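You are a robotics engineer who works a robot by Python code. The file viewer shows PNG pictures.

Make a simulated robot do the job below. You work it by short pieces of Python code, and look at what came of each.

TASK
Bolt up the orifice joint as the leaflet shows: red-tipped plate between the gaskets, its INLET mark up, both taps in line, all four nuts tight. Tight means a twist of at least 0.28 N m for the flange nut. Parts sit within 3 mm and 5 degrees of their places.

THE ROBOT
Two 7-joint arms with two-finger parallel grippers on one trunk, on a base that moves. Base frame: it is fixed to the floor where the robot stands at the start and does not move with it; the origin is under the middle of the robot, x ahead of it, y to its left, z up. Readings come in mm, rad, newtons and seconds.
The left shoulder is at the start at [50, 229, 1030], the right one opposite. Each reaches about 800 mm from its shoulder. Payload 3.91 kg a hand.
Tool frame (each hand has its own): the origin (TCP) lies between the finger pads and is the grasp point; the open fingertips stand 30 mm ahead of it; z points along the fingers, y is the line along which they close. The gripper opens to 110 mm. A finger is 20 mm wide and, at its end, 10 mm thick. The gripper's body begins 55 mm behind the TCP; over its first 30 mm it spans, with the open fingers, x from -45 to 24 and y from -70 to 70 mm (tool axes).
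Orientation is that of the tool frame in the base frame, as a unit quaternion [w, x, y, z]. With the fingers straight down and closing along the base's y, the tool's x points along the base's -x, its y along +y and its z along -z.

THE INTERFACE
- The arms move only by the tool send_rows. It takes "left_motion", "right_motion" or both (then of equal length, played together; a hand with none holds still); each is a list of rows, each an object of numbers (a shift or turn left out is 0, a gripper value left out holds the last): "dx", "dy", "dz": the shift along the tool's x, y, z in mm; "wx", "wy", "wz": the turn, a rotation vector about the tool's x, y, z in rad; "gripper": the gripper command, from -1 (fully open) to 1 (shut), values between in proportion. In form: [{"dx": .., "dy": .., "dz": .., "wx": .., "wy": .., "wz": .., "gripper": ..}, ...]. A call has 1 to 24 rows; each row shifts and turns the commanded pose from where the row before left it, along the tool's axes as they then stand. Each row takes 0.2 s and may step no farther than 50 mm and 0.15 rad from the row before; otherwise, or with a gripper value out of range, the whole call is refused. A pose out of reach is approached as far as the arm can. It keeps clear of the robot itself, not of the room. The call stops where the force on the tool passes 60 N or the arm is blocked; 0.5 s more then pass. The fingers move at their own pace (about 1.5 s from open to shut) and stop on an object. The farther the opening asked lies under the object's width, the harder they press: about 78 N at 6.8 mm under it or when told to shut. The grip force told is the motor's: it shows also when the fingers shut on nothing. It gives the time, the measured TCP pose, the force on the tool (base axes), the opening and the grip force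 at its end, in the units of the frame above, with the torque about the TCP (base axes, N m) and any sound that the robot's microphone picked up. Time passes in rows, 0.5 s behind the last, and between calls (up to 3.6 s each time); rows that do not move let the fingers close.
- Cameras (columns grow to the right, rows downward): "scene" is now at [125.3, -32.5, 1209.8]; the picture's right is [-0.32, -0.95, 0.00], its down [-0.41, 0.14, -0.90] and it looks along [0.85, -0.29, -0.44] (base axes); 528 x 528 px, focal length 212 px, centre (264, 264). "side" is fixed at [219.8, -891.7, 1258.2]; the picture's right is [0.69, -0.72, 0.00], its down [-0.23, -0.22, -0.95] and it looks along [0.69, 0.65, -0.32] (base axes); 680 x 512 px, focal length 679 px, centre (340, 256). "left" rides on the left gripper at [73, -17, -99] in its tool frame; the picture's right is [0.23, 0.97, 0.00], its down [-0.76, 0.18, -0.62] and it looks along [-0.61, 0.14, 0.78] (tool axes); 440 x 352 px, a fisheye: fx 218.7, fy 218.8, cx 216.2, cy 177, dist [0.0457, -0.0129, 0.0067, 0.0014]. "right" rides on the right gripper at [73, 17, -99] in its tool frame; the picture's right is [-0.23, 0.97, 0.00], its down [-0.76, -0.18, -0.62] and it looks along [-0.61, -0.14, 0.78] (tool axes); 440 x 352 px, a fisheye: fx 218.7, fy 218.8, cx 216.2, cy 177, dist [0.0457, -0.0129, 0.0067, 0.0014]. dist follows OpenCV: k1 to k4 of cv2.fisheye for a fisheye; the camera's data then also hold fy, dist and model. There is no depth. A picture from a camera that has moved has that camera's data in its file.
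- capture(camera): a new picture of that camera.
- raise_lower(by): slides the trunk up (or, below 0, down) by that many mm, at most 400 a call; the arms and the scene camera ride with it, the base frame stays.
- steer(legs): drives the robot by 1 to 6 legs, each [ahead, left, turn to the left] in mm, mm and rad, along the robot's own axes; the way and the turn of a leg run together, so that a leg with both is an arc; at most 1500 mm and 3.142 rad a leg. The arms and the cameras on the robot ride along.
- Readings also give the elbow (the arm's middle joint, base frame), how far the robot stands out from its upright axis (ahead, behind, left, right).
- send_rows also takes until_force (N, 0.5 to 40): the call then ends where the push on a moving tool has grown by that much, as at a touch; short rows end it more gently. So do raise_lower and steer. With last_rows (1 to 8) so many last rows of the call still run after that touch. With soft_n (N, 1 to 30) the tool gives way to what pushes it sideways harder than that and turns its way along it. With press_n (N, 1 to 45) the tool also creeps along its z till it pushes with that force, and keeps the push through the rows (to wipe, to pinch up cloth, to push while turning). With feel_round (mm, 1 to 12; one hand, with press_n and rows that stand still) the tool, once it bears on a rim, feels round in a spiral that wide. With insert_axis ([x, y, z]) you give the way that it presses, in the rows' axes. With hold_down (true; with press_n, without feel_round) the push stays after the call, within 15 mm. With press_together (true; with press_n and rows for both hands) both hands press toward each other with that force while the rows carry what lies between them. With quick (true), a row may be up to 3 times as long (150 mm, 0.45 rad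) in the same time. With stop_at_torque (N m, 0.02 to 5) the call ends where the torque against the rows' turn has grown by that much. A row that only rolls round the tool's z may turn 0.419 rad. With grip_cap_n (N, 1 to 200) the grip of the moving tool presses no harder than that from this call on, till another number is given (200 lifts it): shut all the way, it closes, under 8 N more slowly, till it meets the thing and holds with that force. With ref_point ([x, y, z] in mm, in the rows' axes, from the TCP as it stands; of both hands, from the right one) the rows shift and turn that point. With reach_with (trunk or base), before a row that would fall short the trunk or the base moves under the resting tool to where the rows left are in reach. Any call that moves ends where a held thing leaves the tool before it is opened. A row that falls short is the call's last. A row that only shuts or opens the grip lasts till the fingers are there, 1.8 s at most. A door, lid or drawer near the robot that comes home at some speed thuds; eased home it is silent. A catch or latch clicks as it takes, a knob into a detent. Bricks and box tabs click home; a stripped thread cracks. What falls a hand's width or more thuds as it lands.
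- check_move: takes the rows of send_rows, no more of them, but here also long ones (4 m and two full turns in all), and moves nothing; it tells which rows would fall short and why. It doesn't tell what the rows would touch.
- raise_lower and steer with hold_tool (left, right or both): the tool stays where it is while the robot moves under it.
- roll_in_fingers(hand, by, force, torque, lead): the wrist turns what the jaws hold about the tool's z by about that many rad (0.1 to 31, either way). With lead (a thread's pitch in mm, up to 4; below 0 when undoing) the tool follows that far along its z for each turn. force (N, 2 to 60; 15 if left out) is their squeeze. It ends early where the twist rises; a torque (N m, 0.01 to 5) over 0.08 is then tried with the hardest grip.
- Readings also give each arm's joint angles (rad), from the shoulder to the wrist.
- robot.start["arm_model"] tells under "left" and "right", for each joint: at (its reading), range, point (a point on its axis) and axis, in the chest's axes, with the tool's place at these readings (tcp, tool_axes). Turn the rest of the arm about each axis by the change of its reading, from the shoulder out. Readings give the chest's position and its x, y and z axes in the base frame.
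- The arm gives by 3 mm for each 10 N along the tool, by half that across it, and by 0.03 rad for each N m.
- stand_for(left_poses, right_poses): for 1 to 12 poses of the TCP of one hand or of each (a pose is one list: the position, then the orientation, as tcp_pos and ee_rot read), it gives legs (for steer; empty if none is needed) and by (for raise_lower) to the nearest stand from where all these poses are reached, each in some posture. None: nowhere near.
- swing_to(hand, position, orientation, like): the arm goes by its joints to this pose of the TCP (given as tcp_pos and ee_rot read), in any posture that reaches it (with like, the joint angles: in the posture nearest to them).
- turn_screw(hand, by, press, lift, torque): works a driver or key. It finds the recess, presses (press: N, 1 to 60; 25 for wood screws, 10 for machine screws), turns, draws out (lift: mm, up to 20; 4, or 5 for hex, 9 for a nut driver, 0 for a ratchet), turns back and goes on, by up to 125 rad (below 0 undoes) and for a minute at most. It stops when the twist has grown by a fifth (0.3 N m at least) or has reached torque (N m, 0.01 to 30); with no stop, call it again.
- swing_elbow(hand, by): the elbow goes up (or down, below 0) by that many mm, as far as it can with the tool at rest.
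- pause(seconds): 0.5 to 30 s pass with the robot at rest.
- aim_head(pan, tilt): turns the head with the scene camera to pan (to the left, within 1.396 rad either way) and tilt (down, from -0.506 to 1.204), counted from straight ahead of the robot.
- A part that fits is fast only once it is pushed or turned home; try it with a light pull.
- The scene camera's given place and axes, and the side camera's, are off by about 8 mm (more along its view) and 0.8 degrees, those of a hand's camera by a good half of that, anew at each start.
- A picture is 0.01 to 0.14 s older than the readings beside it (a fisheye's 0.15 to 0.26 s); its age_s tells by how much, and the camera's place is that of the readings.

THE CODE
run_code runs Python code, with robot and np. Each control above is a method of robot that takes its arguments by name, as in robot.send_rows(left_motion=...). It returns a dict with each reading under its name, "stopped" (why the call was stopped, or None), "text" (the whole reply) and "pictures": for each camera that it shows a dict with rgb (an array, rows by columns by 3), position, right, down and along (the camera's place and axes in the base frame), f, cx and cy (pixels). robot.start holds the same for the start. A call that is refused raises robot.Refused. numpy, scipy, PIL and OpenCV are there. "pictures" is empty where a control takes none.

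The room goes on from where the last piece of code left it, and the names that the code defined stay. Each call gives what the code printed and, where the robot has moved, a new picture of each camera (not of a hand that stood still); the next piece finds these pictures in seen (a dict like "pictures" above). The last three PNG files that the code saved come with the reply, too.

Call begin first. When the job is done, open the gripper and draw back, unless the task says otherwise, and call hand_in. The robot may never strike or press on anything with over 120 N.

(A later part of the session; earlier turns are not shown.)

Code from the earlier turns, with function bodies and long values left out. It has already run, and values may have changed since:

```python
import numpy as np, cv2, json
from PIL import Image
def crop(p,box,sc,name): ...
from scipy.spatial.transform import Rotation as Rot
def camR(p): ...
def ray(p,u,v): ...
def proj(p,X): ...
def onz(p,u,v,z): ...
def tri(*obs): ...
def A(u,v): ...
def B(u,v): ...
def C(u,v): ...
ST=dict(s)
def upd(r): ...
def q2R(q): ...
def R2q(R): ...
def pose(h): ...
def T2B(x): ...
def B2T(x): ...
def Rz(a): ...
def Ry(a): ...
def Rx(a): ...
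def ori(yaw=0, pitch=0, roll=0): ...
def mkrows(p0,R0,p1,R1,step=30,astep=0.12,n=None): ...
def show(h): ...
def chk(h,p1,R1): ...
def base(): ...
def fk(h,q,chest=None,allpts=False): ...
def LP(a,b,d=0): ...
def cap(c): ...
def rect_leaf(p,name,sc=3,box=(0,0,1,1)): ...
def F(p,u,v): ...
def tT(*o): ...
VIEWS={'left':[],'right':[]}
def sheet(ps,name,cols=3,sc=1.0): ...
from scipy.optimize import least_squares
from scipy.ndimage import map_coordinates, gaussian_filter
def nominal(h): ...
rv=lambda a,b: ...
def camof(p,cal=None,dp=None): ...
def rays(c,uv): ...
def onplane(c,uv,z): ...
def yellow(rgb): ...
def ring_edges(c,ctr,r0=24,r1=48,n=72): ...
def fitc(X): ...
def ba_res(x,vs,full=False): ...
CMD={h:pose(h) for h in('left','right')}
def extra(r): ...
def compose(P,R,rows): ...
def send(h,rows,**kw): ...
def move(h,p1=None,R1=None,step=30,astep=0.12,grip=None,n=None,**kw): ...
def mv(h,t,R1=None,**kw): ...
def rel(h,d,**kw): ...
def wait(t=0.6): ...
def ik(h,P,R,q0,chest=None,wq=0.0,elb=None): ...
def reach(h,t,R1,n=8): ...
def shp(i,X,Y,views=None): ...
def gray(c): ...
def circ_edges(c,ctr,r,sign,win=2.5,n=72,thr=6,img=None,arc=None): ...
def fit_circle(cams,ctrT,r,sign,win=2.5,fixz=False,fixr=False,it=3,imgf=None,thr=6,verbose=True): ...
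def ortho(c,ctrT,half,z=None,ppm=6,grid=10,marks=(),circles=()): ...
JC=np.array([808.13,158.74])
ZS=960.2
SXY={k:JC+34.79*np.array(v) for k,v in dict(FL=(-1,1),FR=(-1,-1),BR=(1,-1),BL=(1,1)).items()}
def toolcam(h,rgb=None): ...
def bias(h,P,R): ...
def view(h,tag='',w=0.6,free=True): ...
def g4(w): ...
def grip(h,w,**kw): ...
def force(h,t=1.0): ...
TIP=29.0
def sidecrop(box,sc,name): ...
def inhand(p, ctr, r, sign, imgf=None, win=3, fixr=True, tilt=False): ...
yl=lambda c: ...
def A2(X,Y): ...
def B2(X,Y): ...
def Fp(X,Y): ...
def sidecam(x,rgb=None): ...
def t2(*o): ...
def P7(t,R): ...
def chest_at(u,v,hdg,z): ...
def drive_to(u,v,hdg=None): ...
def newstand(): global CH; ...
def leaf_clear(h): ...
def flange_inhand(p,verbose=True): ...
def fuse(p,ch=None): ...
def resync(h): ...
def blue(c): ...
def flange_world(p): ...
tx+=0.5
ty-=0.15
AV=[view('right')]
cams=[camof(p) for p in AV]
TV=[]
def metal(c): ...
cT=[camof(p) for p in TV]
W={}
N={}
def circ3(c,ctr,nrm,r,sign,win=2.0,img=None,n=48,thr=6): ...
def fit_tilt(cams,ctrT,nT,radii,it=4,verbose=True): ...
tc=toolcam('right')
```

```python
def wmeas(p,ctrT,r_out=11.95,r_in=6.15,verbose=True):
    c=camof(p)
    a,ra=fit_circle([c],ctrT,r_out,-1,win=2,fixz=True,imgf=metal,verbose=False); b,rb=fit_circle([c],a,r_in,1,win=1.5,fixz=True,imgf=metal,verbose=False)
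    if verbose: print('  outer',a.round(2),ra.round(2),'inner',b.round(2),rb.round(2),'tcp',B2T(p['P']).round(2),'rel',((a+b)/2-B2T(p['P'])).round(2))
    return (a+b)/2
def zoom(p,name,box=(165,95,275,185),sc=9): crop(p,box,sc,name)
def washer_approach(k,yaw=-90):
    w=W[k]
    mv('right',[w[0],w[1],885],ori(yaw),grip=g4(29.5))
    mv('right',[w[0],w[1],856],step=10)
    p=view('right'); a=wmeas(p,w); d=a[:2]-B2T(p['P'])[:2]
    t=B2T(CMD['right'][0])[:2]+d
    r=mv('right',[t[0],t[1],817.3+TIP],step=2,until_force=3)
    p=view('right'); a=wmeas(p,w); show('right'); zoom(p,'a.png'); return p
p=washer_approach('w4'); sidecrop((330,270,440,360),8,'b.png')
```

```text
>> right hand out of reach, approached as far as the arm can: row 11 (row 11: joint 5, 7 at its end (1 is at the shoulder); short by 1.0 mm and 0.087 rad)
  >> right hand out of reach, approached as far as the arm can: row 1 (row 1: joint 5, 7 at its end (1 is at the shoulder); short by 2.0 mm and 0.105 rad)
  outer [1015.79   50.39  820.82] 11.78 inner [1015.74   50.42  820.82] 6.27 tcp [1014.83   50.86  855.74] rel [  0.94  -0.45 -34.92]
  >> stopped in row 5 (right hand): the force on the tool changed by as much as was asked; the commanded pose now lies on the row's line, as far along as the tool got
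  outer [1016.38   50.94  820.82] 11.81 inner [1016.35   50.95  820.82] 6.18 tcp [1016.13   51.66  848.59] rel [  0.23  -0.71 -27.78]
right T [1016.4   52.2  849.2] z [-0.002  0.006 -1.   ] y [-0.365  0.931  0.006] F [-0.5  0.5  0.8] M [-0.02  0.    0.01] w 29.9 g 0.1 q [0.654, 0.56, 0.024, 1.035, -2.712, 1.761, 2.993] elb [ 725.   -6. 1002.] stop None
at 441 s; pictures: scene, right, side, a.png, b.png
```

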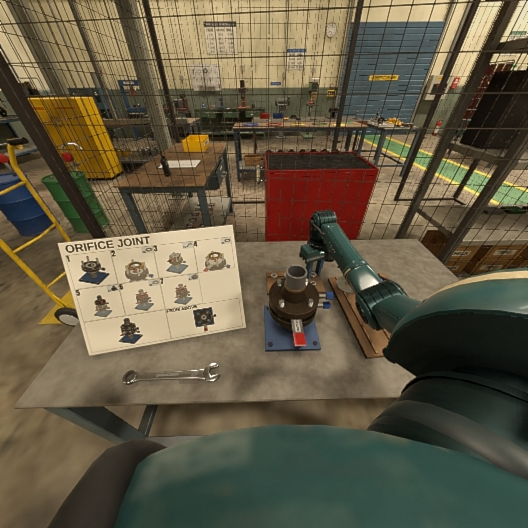

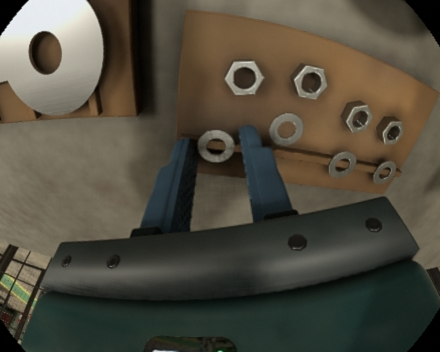

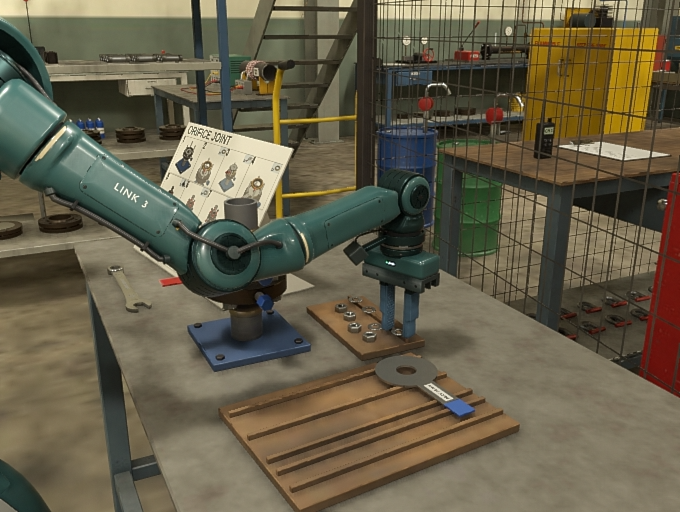

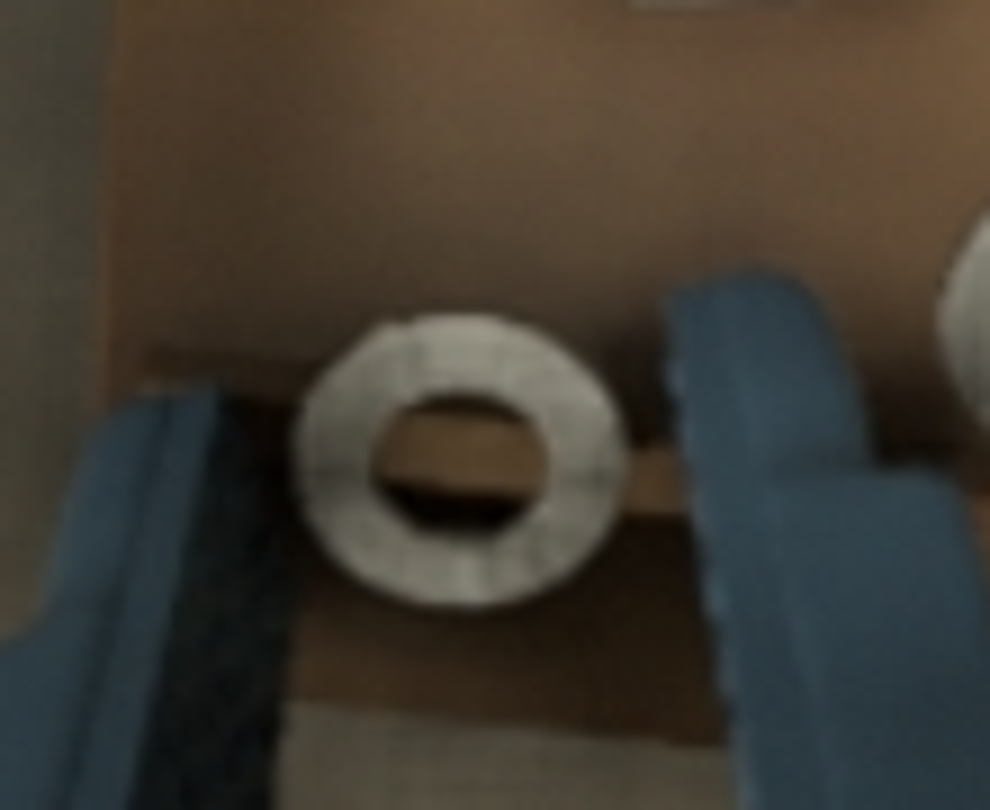

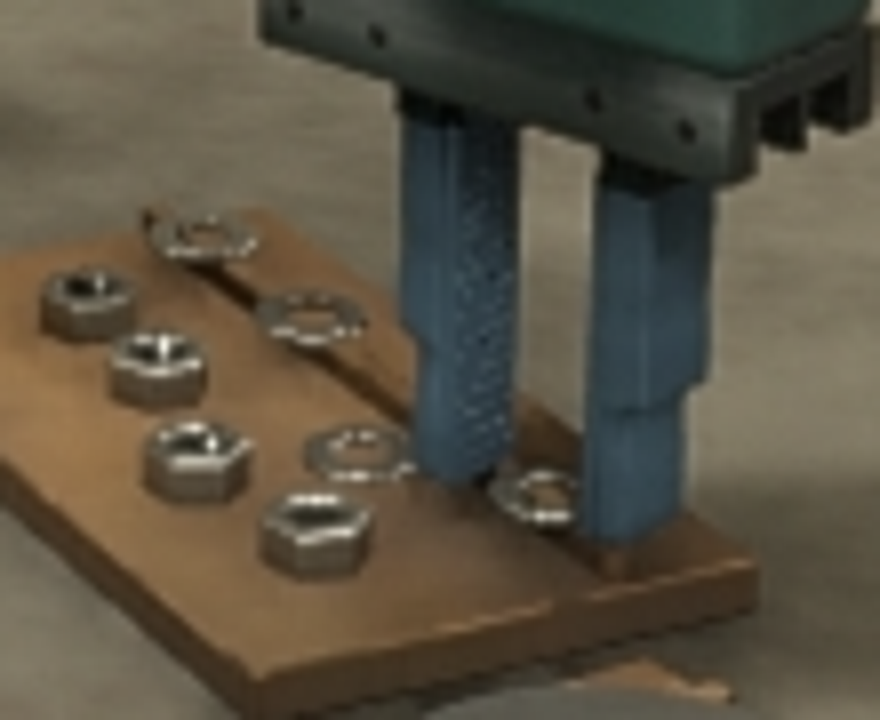

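```python
class Short(Exception): pass
def move(h,p1=None,R1=None,step=30,astep=0.12,grip=None,n=None,check=True,**kw):
    p0,R0=CMD[h]
    p1=p0 if p1 is None else np.asarray(p1,float); R1=R0 if R1 is None else R1
    w=Rot.from_matrix(R0.T@R1).as_rotvec(); q7=ST[h+'_joint angles'][6]; sg=1 if h=='right' else -1
    if np.linalg.norm(w)>1.0 and abs(w[2])>0.9*np.linalg.norm(w) and abs(q7+sg*w[2])>2.95:
        a=w[2]-2*np.pi*np.sign(w[2]); rows=[];Pc,Rc=p0,R0
        for f in(1/3,2/3):
            Pn=p0+(p1-p0)*f; Rn=R0@Rz(a*f); rows+=mkrows(Pc,Rc,Pn,Rn,step,astep); Pc,Rc=Pn,Rn
        rows+=mkrows(Pc,Rc,p1,R1,step,astep)
    else: rows=mkrows(p0,R0,p1,R1,step,astep,n)
    if grip is not None: rows[0]['gripper']=grip
    for i in range(0,len(rows),24):
        if check and (np.linalg.norm(p1-p0)>40 or np.linalg.norm(w)>0.2):
            t=robot.check_move(**{h+'_motion':rows[i:i+24]})['text']
            if 'every row is in reach' not in t: raise Short(t)
        r=send(h,rows[i:i+24],**kw)
        if 'out of reach' in r['text']: raise Short(r['text'][-400:])
        if r['stopped']: break
    return r
rel('right',[0,0,30],step=10); rel('right',[-20,0,40]); show('right')
mv('right',[990,50,920],ori(-270),check=False); show('right')
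r=upd(robot.swing_elbow(hand='right',by=170)); extra(r); show('right')
```

```text
right T [995.5  50.9 917.3] z [-0.     0.006 -1.   ] y [-0.365  0.931  0.006] F [ 0.3 -0.8  0.1] M [0.01 0.   0.04] w 29.9 g 0.1 q [0.648, 0.562, 0.113, 1.269, -2.738, 2.0, 3.014] elb [723.  -9. 999.] stop None
right T [988.3  49.5 920.7] z [ 0.001 -0.003 -1.   ] y [-1.    -0.006 -0.   ] F [-0.3 -0.4 -0.3] M [0.   0.04 0.04] w 29.9 g 0.1 q [0.674, 0.887, -0.353, 1.312, -2.203, 1.813, 2.101] elb [ 728.  -88. 1046.] stop None
right T [988.3  49.6 920.7] z [-0.001 -0.002 -1.   ] y [-1.    -0.003  0.001] F [ 0.1  0.6 -0.1] M [ 0.    0.02 -0.02] w 29.9 g 0.0 q [1.712, 1.11, -2.093, 1.306, -1.398, 1.21, 2.239] elb [ 756. -109. 1212.] stop None
at 448 s; pictures: scene, right, side
```

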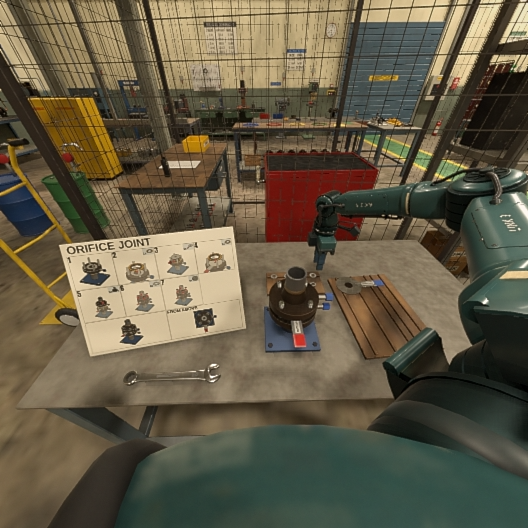

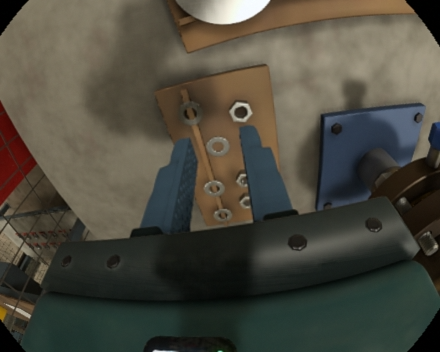

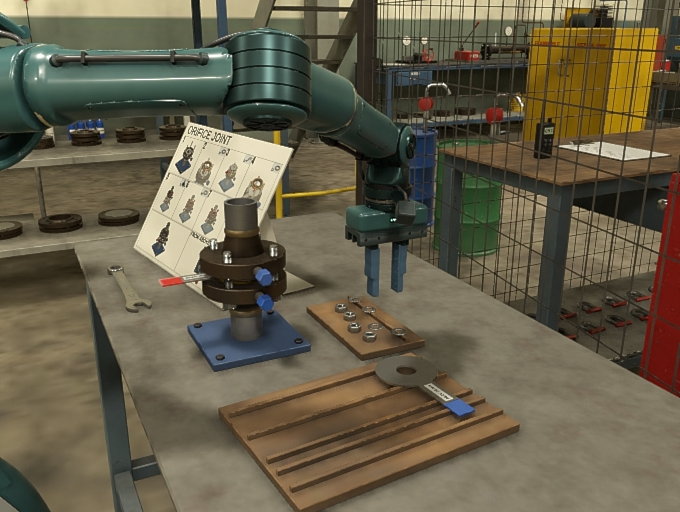

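```python
resync('right'); p=view('right')
mv('right',[1000,90,895],ori(-180)); TV2=[view('right')]
mv('right',[1000,110,885],ori(-90)); TV2.append(view('right'))
cT2=[camof(p) for p in TV2]
for k in N: print(k,N[k].round(1),end=' '); fit_circle(cT2,N[k],6.2,1,win=1.5,imgf=metal,fixz=True)
for k in W: print(k,W[k].round(1),end=' '); fit_circle(cT2,W[k],11.95,-1,win=1.5,imgf=metal,fixz=True)
Image.fromarray(np.vstack([ortho(c,[992,122,814],(45,100),ppm=5) for c in cT2])).save('c.png')
p=washer_approach('w4'); sidecrop((330,270,440,360),8,'b.png')
```

```text
n1 [979.4 177.2 821.9] circle [979.92 177.29 821.88] r 6.17 n [72, 72] mad 0.2
n2 [977.1 141.4 821.8] circle [977.74 141.52 821.8 ] r 6.17 n [52, 72] mad 0.12
n3 [963.5  98.3 821.8] circle [964.21  98.36 821.82] r 6.19 n [72, 38] mad 0.12
n4 [969.2  60.  821.8] circle [969.5   60.   821.76] r 6.25 n [27, 45] mad 0.15
w1 [1014.8  193.9  821. ] circle [1015.27  193.83  820.98] r 11.82 n [72, 41] mad 0.19
w2 [1015.   146.3  820.7] circle [1015.53  146.4   820.7 ] r 11.89 n [72, 72] mad 0.1
w4 [1015.6   51.   820.8] circle [1015.95   50.92  820.82] r 11.87 n [72, 35] mad 0.1
  outer [1016.08   51.07  820.82] 12.01 inner [1016.     51.07  820.82] 6.16 tcp [1015.58   50.44  855.86] rel [  0.46   0.63 -35.04]
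  outer [1016.74   51.2   820.82] 11.97 inner [1016.71   51.18  820.82] 6.19 tcp [1016.31   51.3   846.18] rel [  0.42  -0.12 -25.36]
right T [1016.4   51.7  845.2] z [-0.002  0.004 -1.   ] y [ 1.    -0.001 -0.002] F [ 0.7 -0.3  0. ] M [0.01 0.03 0.02] w 29.9 g 0.1 q [1.407, 0.979, -1.897, 1.021, -1.395, 1.127, -1.028] elb [ 772.  -71. 1160.] stop None
at 461 s; pictures: scene, right, side, c.png, a.png, b.png
```

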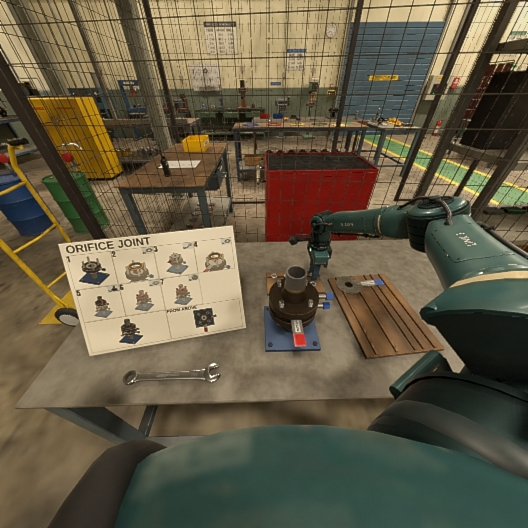

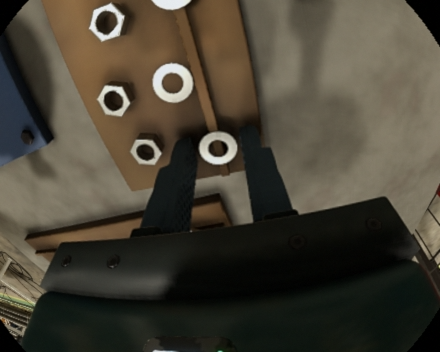

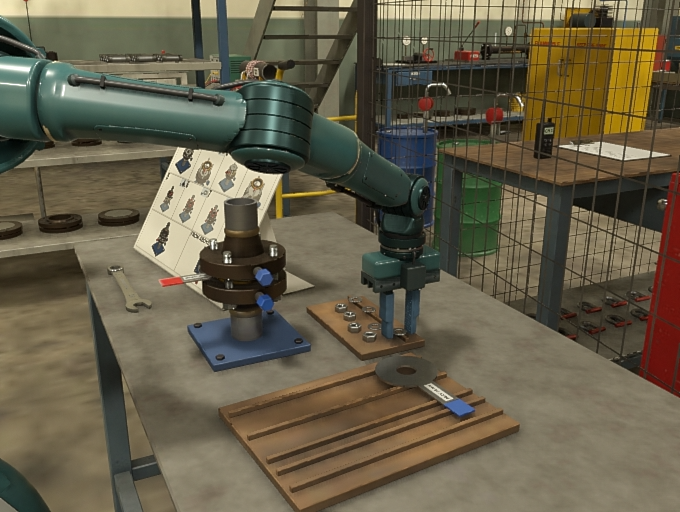

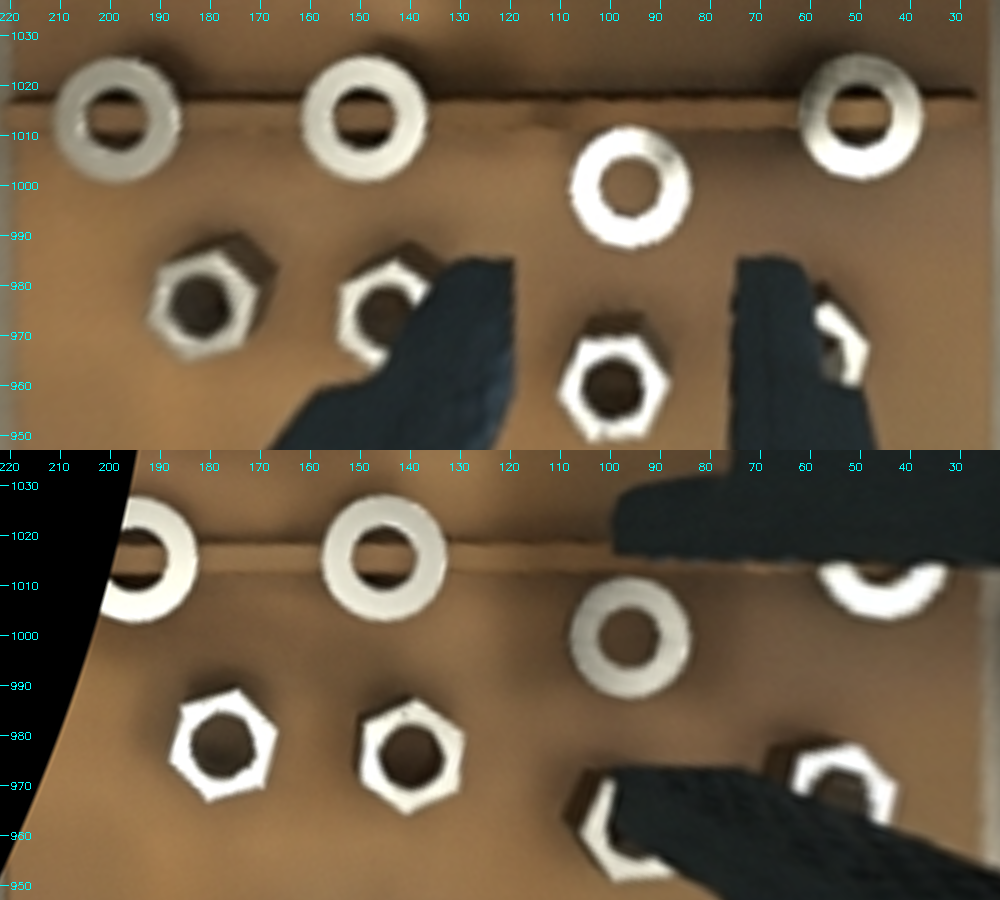

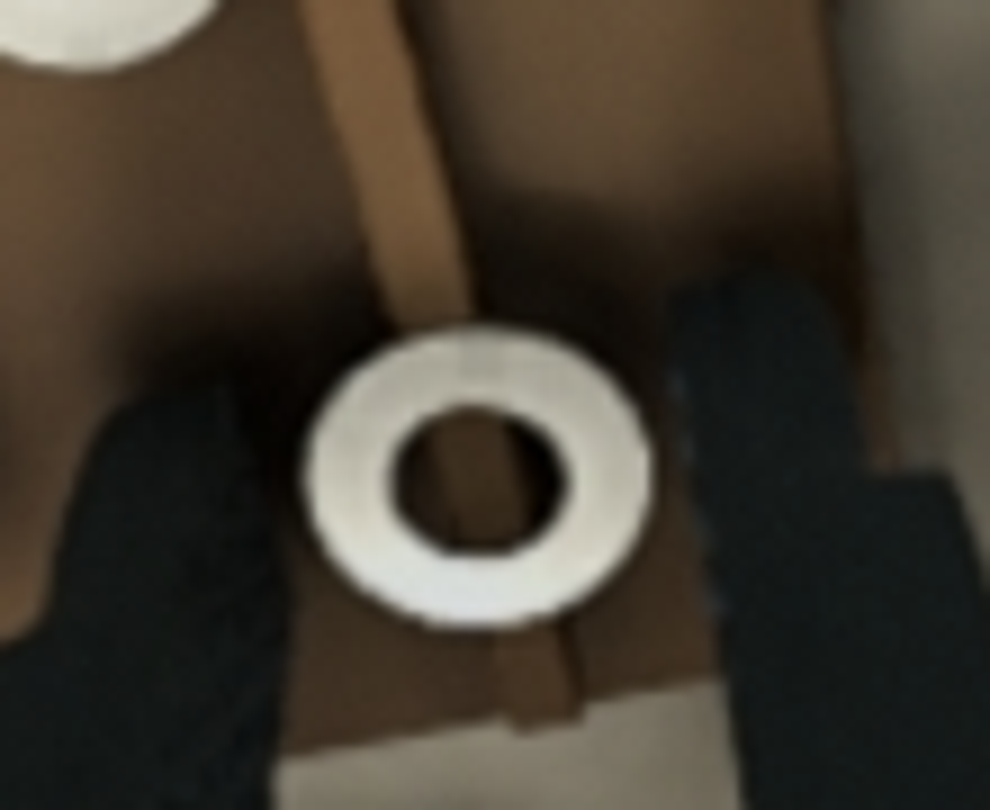

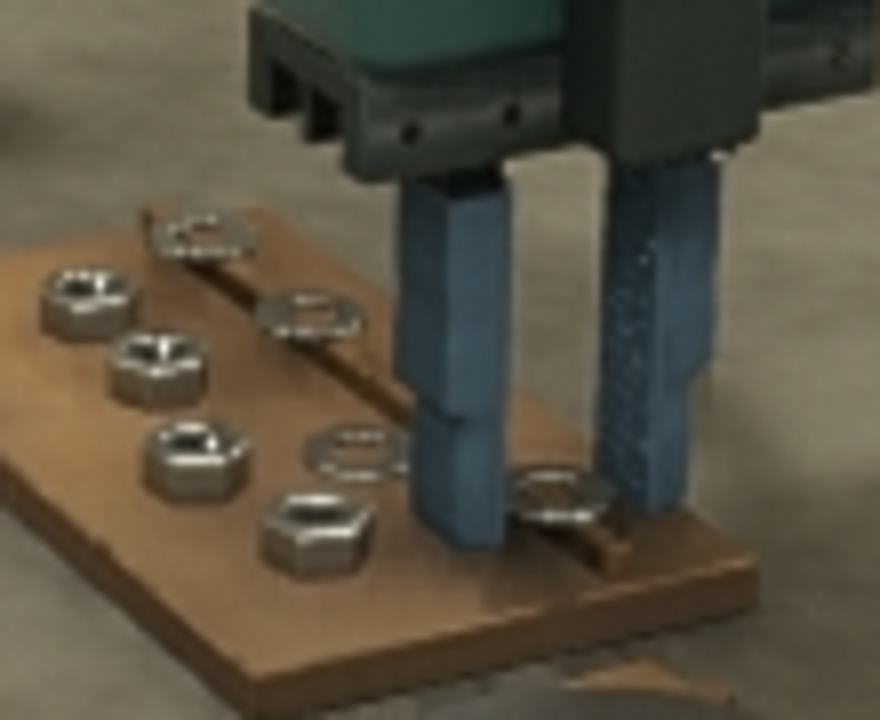

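```python
def w_inhand(p,zt,r_out=11.95,r_in=6.15):
    a,ra=inhand(p,[0,0,zt],r_out,0,metal,win=2,fixr=False); b,rb=inhand(p,a,r_in,0,metal,win=1.5,fixr=False)
    print('  in hand outer',a.round(2),ra.round(2),'inner',b.round(2),rb.round(2)); return a
def washer_grip(ztop):
    zt=B2T(VIEWS['right'][-1]['P'])[2]-ztop
    grip('right',0,grip_cap_n=12); wait(); 
    p=view('right',free=False); a=w_inhand(p,zt)
    rel('right',[0,0,12],step=3)
    p=view('right'); a=w_inhand(p,zt); show('right'); return a
YAW=dict(FL=-45,BL=-135,BR=-225,FR=45)
def over_stud(k,ih,zbot,gap=2.0,yaw=None):
    # ih: held part's centre in the tool frame; zbot: its underside in the tool frame
    R=ori(YAW[k] if yaw is None else yaw); off=B2T(R@np.array([ih[0],ih[1],0]))[:2]; t=SXY[k]-off
    c=B2T(CMD['right'][0]); mv('right',[c[0],c[1],1072],step=25)
    mv('right',[*t,1072],R)
    mv('right',[*t,ZS+zbot+25],step=15); view('right')
    mv('right',[*t,ZS+zbot+gap],step=4,until_force=3); p=view('right'); show('right'); return p
ih=washer_grip(820.8)
if 22<ST['right_width']<25:
    p=over_stud('FL',ih,ih[2]+2.5); w_inhand(p,ih[2]); zoom(p,'a.png'); sidecrop((170,190,310,290),7,'b.png')
```

```text
in hand outer [-0.25  0.03 25.38] 11.91 inner [-0.25 -0.01 25.38] 6.16
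  in hand outer [-0.22  0.01 25.38] 11.89 inner [-0.25  0.   25.38] 6.2
right T [1016.2   51.4  858.2] z [-0.002  0.004 -1.   ] y [ 1.    -0.001 -0.002] F [ 0.2  0.2 -0.1] M [ 0.01  0.01 -0.04] w 23.4 g 14.9 q [1.435, 0.997, -1.894, 1.049, -1.405, 1.154, -1.018] elb [ 770.  -78. 1169.] stop None
right T [772.5 192.8 990.5] z [ 0.002  0.002 -1.   ] y [0.707 0.708 0.003] F [ 0.1 -0.2  0.8] M [0.02 0.01 0.01] w 23.4 g 15.2 q [1.735, 1.101, -1.81, 2.176, -1.567, 1.452, -0.768] elb [ 758. -108. 1215.] stop None
  in hand outer [-0.1  -0.06 25.38] 11.99 inner [ 0.27  0.22 25.38] 5.77
at 473 s; pictures: scene, right, side, a.png, b.png
```

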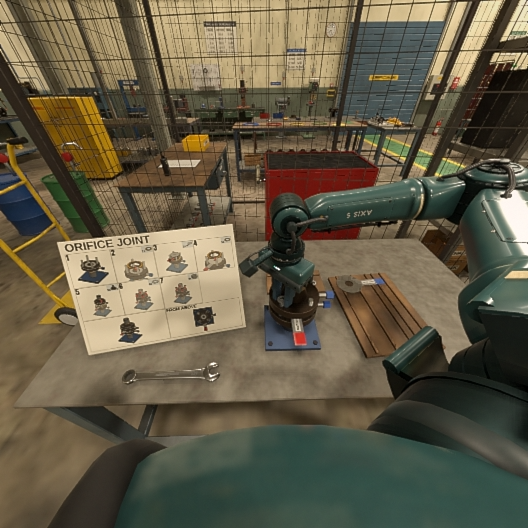

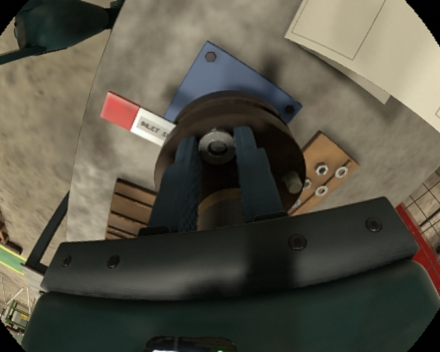

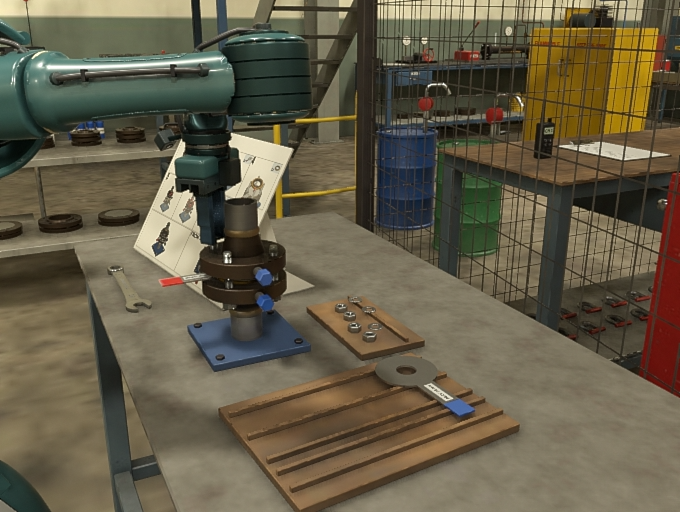

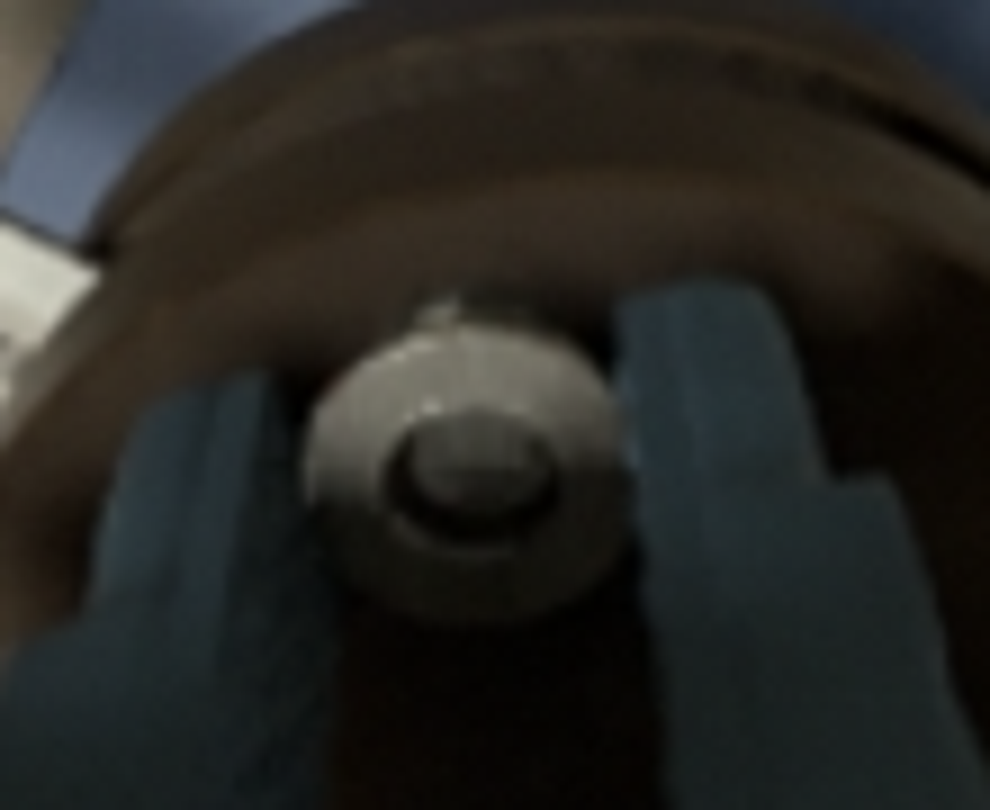

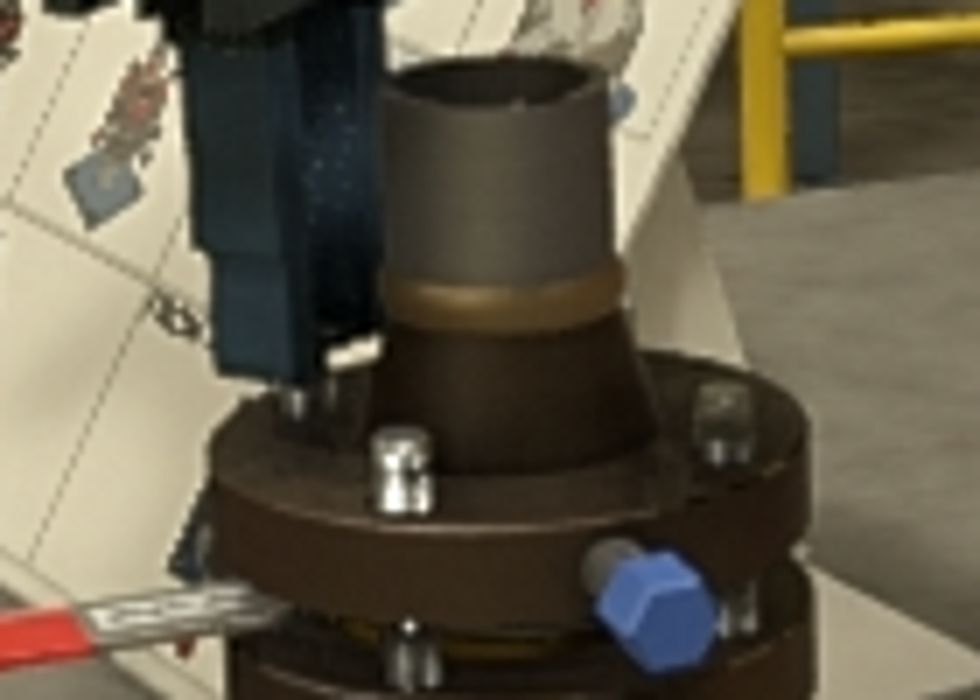

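```python
def gam(im,g=0.65): return (255*(im/255.)**g).astype(np.uint8)
def align_view(p,k,ih,name='a.png'):
    c=camof(p); wc=B2T(p['P']+p['R']@ih); print('  part axis - stud model',(wc[:2]-SXY[k]).round(2),'top z',wc[2].round(1))
    im=gam(ortho(c,[*SXY[k],ZS],20,ppm=18,grid=5,circles=[(wc[0],wc[1],5.3)],marks=[wc]))
    Image.fromarray(im).save(name); return im
a=align_view(p,'FL',ih); b=align_view(VIEWS['right'][-2],'FL',ih); Image.fromarray(np.hstack([b,a])).save('a.png')
```

```text
part axis - stud model [-0.34 -0.49] top z 964.2
  part axis - stud model [-0.01 -0.64] top z 987.0
at 473 s; pictures: a.png
```

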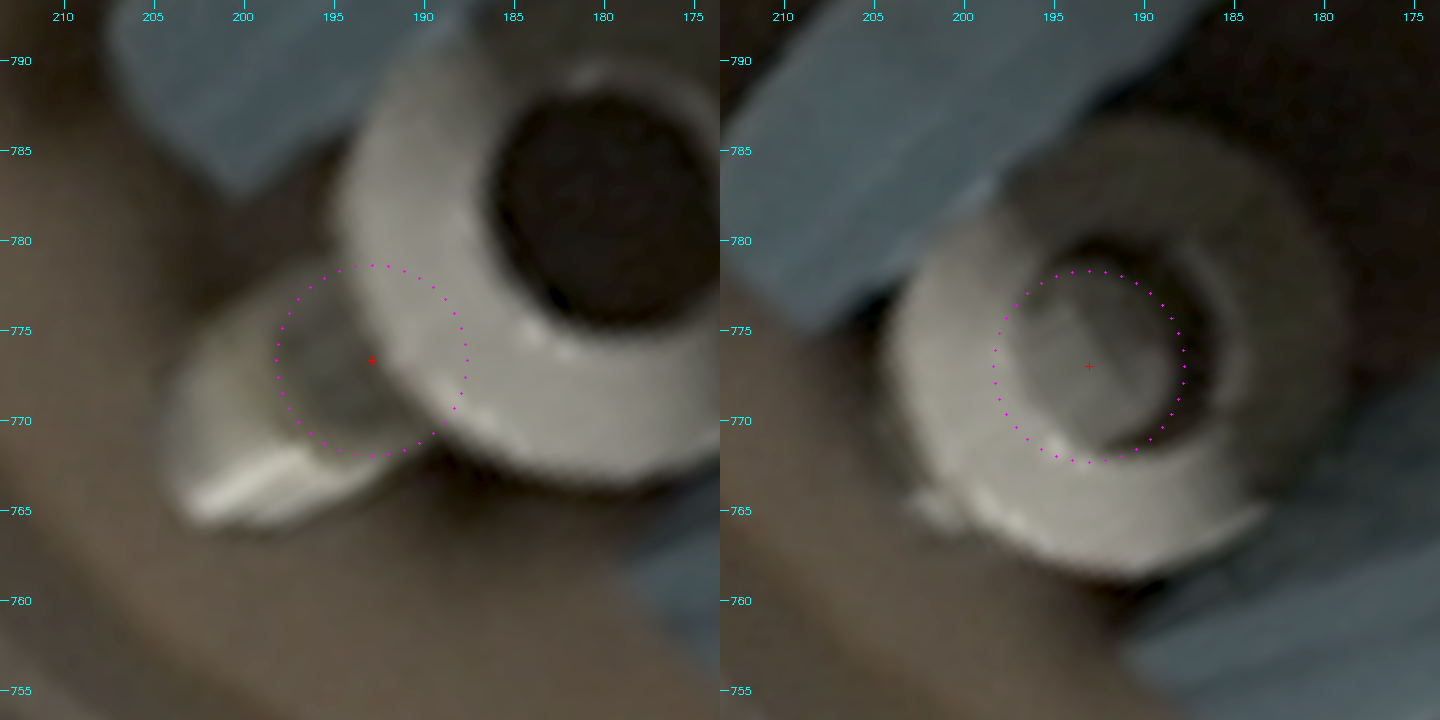

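```python
ZT=947.2
def washer_down(k,ih,corr):
    rel('right',[corr[0],corr[1],0]); t=B2T(CMD['right'][0])[:2]
    r=mv('right',[*t,ZT+TIP+2],step=0.8,until_force=2.0); 
    if not r['stopped']:
        for z in np.arange(ZT+TIP+1,ZT+TIP-2,-0.6):
            mv('right',[*t,z]); f=force('right',0.6); print(round(z,1),f.round(2))
            if f[2]>1.0: break
    p=view('right',free=False); show('right'); w_inhand(p,ih[2]); zoom(p,'a.png'); return p
p=washer_down('FL',ih,(0.3,0.55))
```

```text
977.2 [ 0.05 -0.82  4.63]
right T [773.9 192.8 977.1] z [ 0.002 -0.    -1.   ] y [0.707 0.708 0.001] F [0.4 0.1 5. ] M [-0.07  0.08  0.03] w 23.4 g 15.5 q [1.707, 1.094, -1.82, 2.169, -1.593, 1.429, -0.764] elb [ 761. -105. 1210.] stop None
  in hand outer [ 0.73 -0.07 25.38] 11.32 inner [ 0.57  0.4  25.38] 5.34
at 478 s; pictures: scene, right, side, a.png
```

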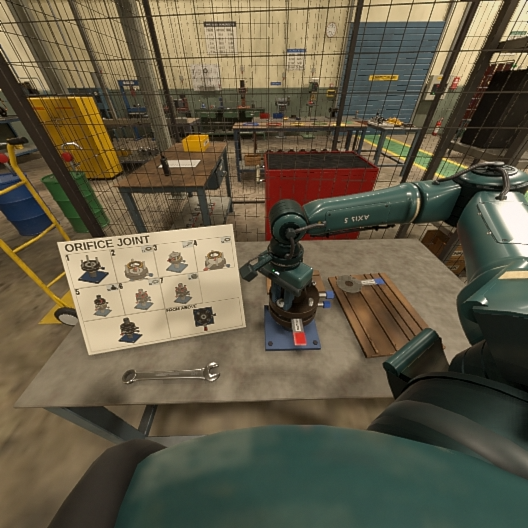

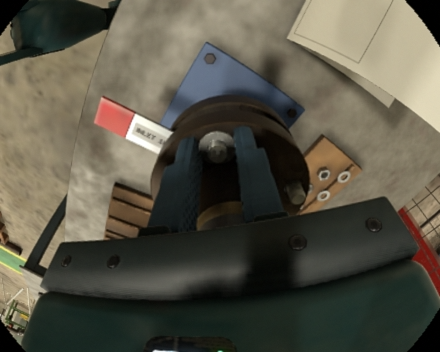

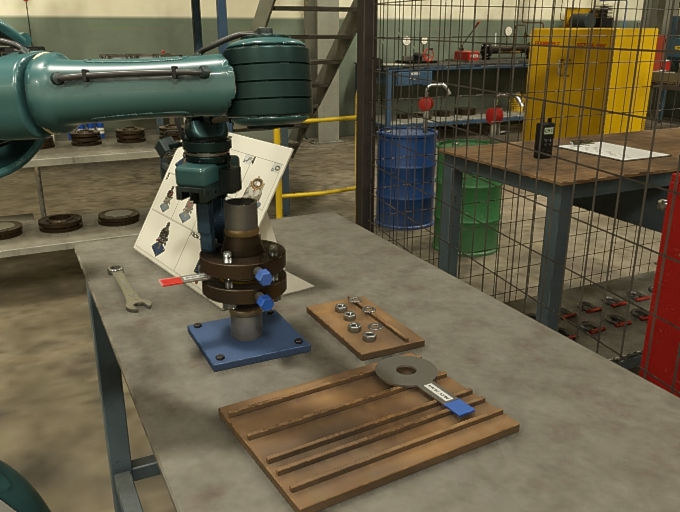

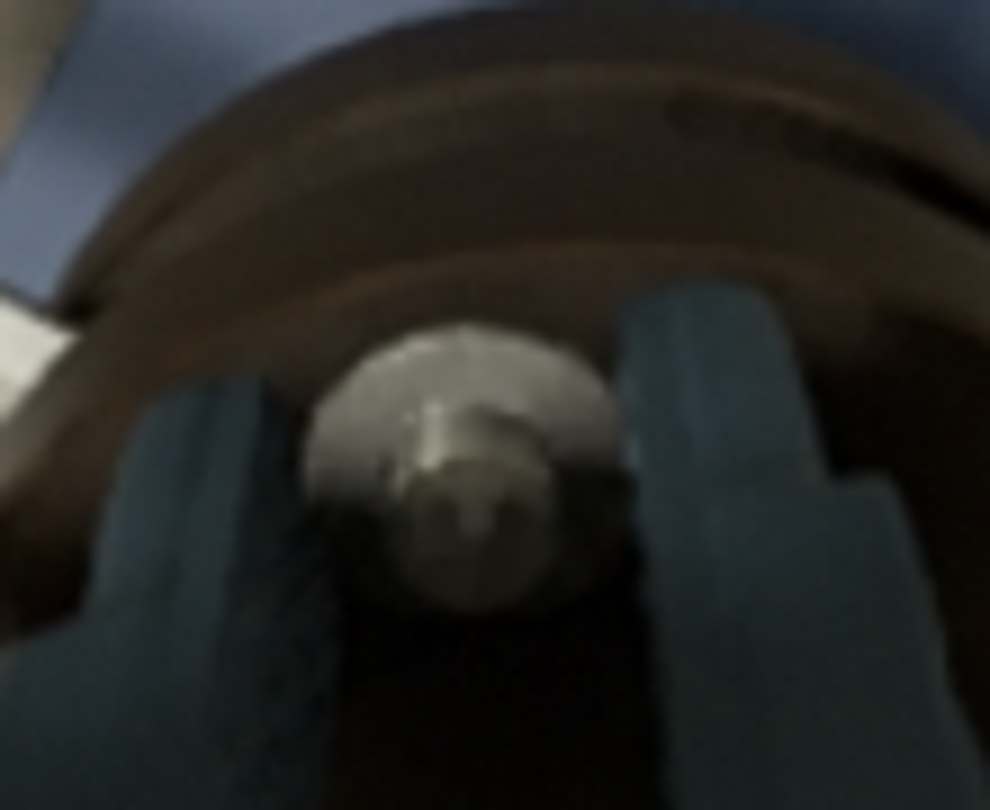

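```python
def release_and_look(k,w=30,up=1.3,name='c.png'):
    rel('right',[0,0,up]); grip('right',w); wait()
    rel('right',[0,0,22],step=6); p=view('right'); 
    Image.fromarray(gam(ortho(camof(p),[*SXY[k],950],22,ppm=14,grid=5,circles=[(*SXY[k],12)]))).save(name)
    c=B2T(CMD['right'][0]); mv('right',[c[0],c[1],1072],step=25); return p
def to_tray(t,yaw):
    mv('right',[t[0]-30,t[1],1072],ori(yaw)); mv('right',[t[0],t[1],900])
release_and_look('FL')
W['w2']=np.array([1015.4,146.4,820.75]); W['w1']=np.array([1015.2,193.9,820.8])
to_tray(W['w2'],-90); p=washer_approach('w2'); sidecrop((170,190,440,360),4,'b.png')
```

```text
outer [1015.75  147.28  820.75] 11.91 inner [1015.72  147.3   820.75] 6.14 tcp [1015.28  146.03  855.78] rel [  0.45   1.26 -35.03]
  outer [1015.66  146.58  820.75] 11.94 inner [1015.62  146.53  820.75] 6.2 tcp [1015.87  147.36  846.52] rel [ -0.23  -0.81 -25.77]
right T [1015.8  147.1  846.7] z [ 0.004  0.002 -1.   ] y [ 1.    -0.001  0.004] F [-0.3  0.2  0.6] M [0.01 0.01 0.01] w 30.1 g 0.0 q [1.393, 0.789, -1.822, 0.972, -1.461, 1.185, -0.871] elb [ 791.  -18. 1146.] stop None
at 491 s; pictures: scene, right, side, c.png, a.png, b.png
```

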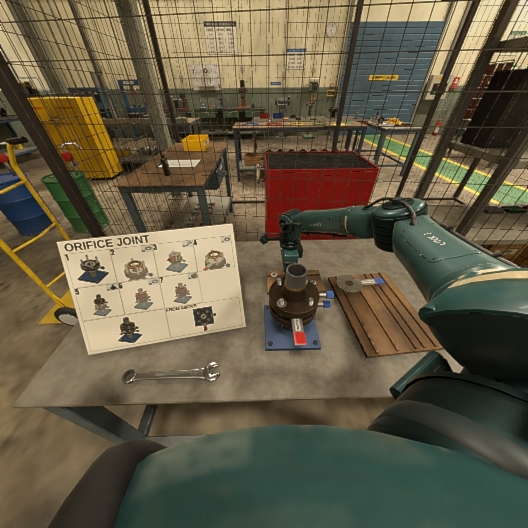

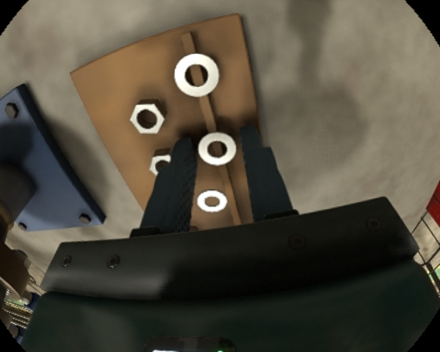

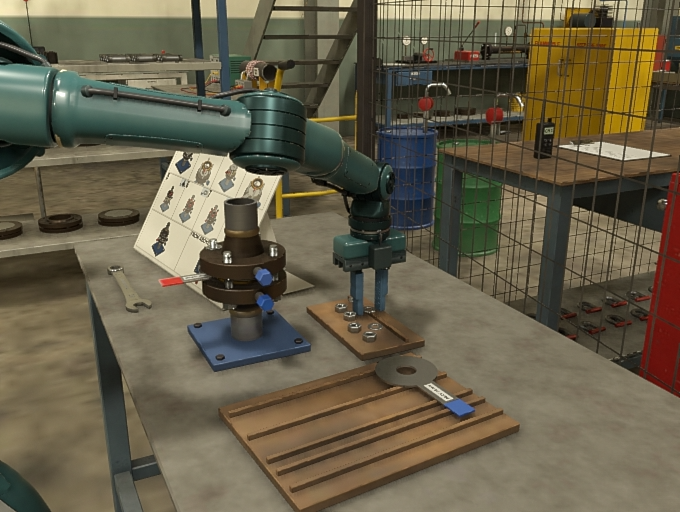

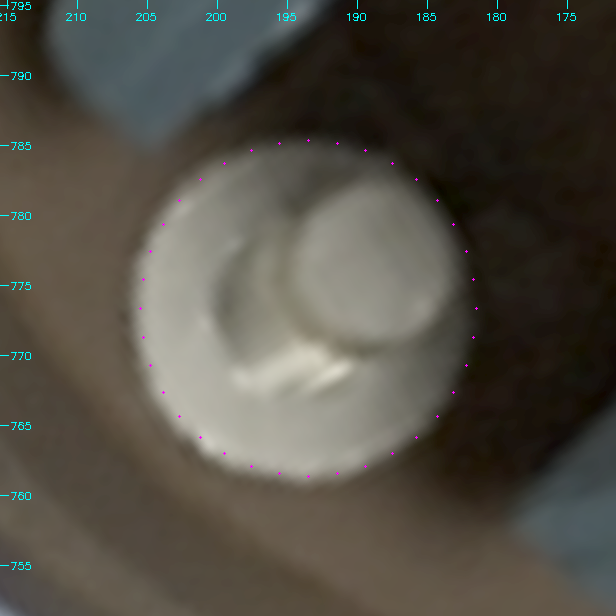

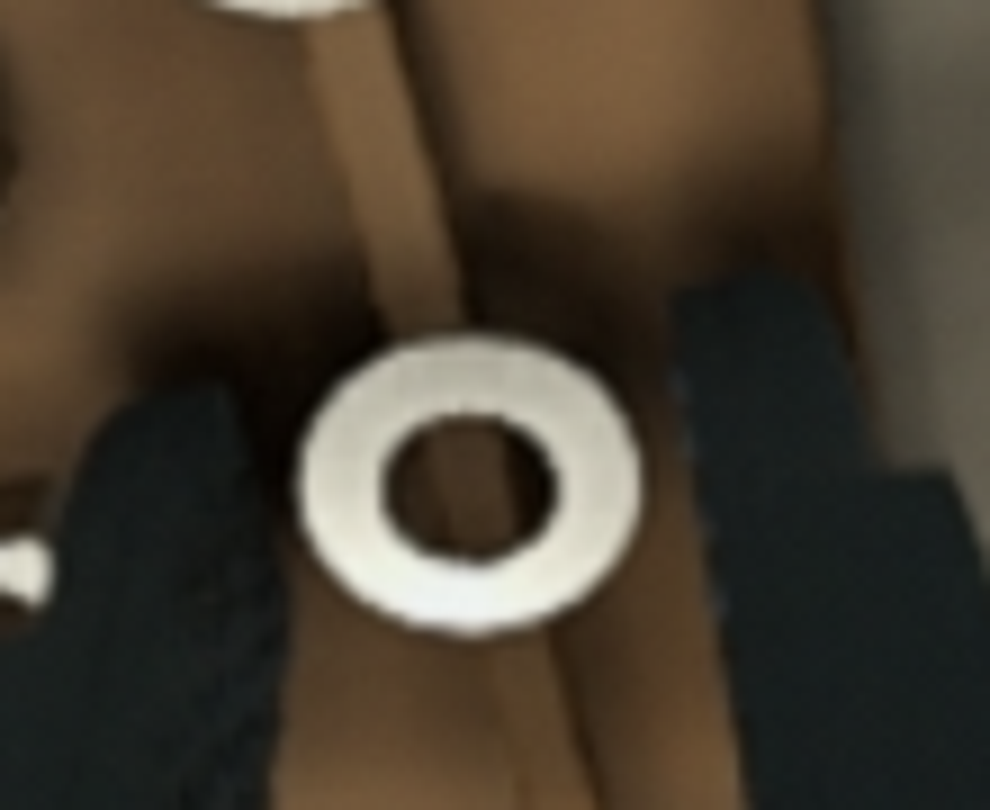

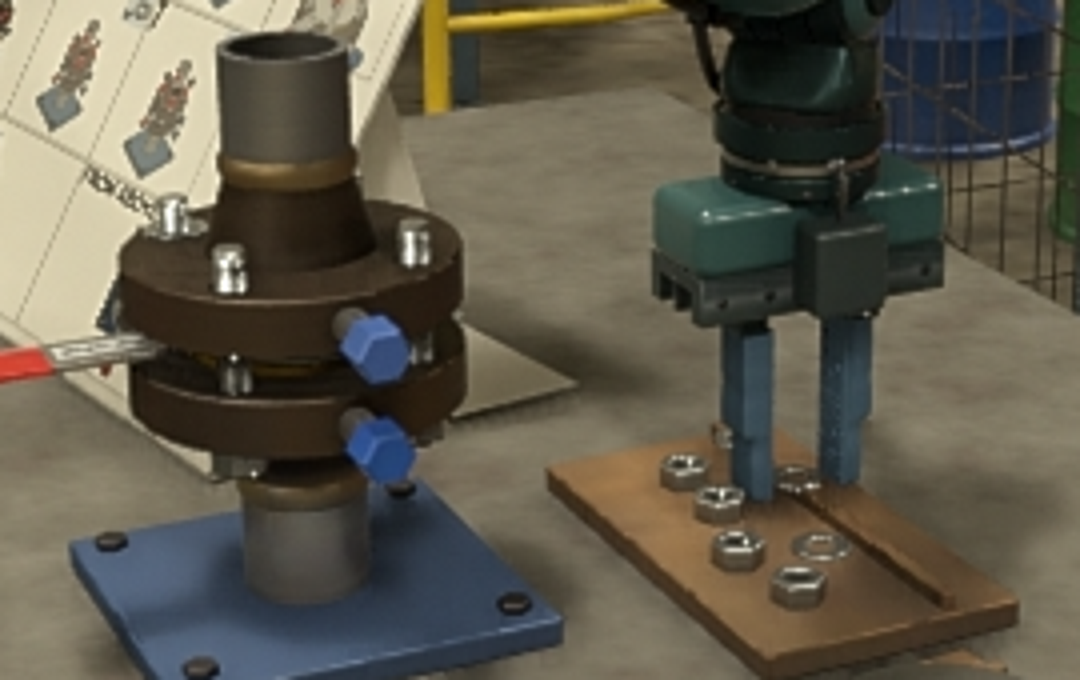

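```python
ih=washer_grip(820.75)
if 22<ST['right_width']<25:
    p=over_stud('BL',ih,ih[2]+2.5); leaf_clear('right')
    a=align_view(p,'BL',ih); b=align_view(VIEWS['right'][-2],'BL',ih); Image.fromarray(np.hstack([b,a])).save('a.png')
```

```text
in hand outer [-0.73  0.04 25.77] 11.85 inner [-0.72  0.01 25.77] 6.14
  in hand outer [-0.75  0.06 25.77] 11.83 inner [-0.74  0.02 25.77] 6.18
right T [1015.5  146.6  858.9] z [ 0.004  0.002 -1.   ] y [ 1.    -0.001  0.004] F [ 0.  -0.6  1.1] M [0.01 0.   0.02] w 23.0 g 15.8 q [1.417, 0.808, -1.82, 1.002, -1.466, 1.206, -0.859] elb [ 791.  -23. 1152.] stop None
right T [842.3 193.7 989.7] z [-0.003 -0.002 -1.   ] y [ 0.706 -0.709 -0.001] F [0.  0.2 0. ] M [-0.03  0.01 -0.02] w 23.0 g 16.7 q [1.707, 1.056, -1.791, 1.911, -1.538, 1.457, 0.585] elb [ 763.  -94. 1215.] stop None
  leaflet distance of upper arm, forearm, hand axes: [459, 189, 108]
  part axis - stud model [-0.77 -0.73] top z 964.2
  part axis - stud model [-0.5  -0.38] top z 987.1
at 503 s; pictures: scene, right, side, a.png
```

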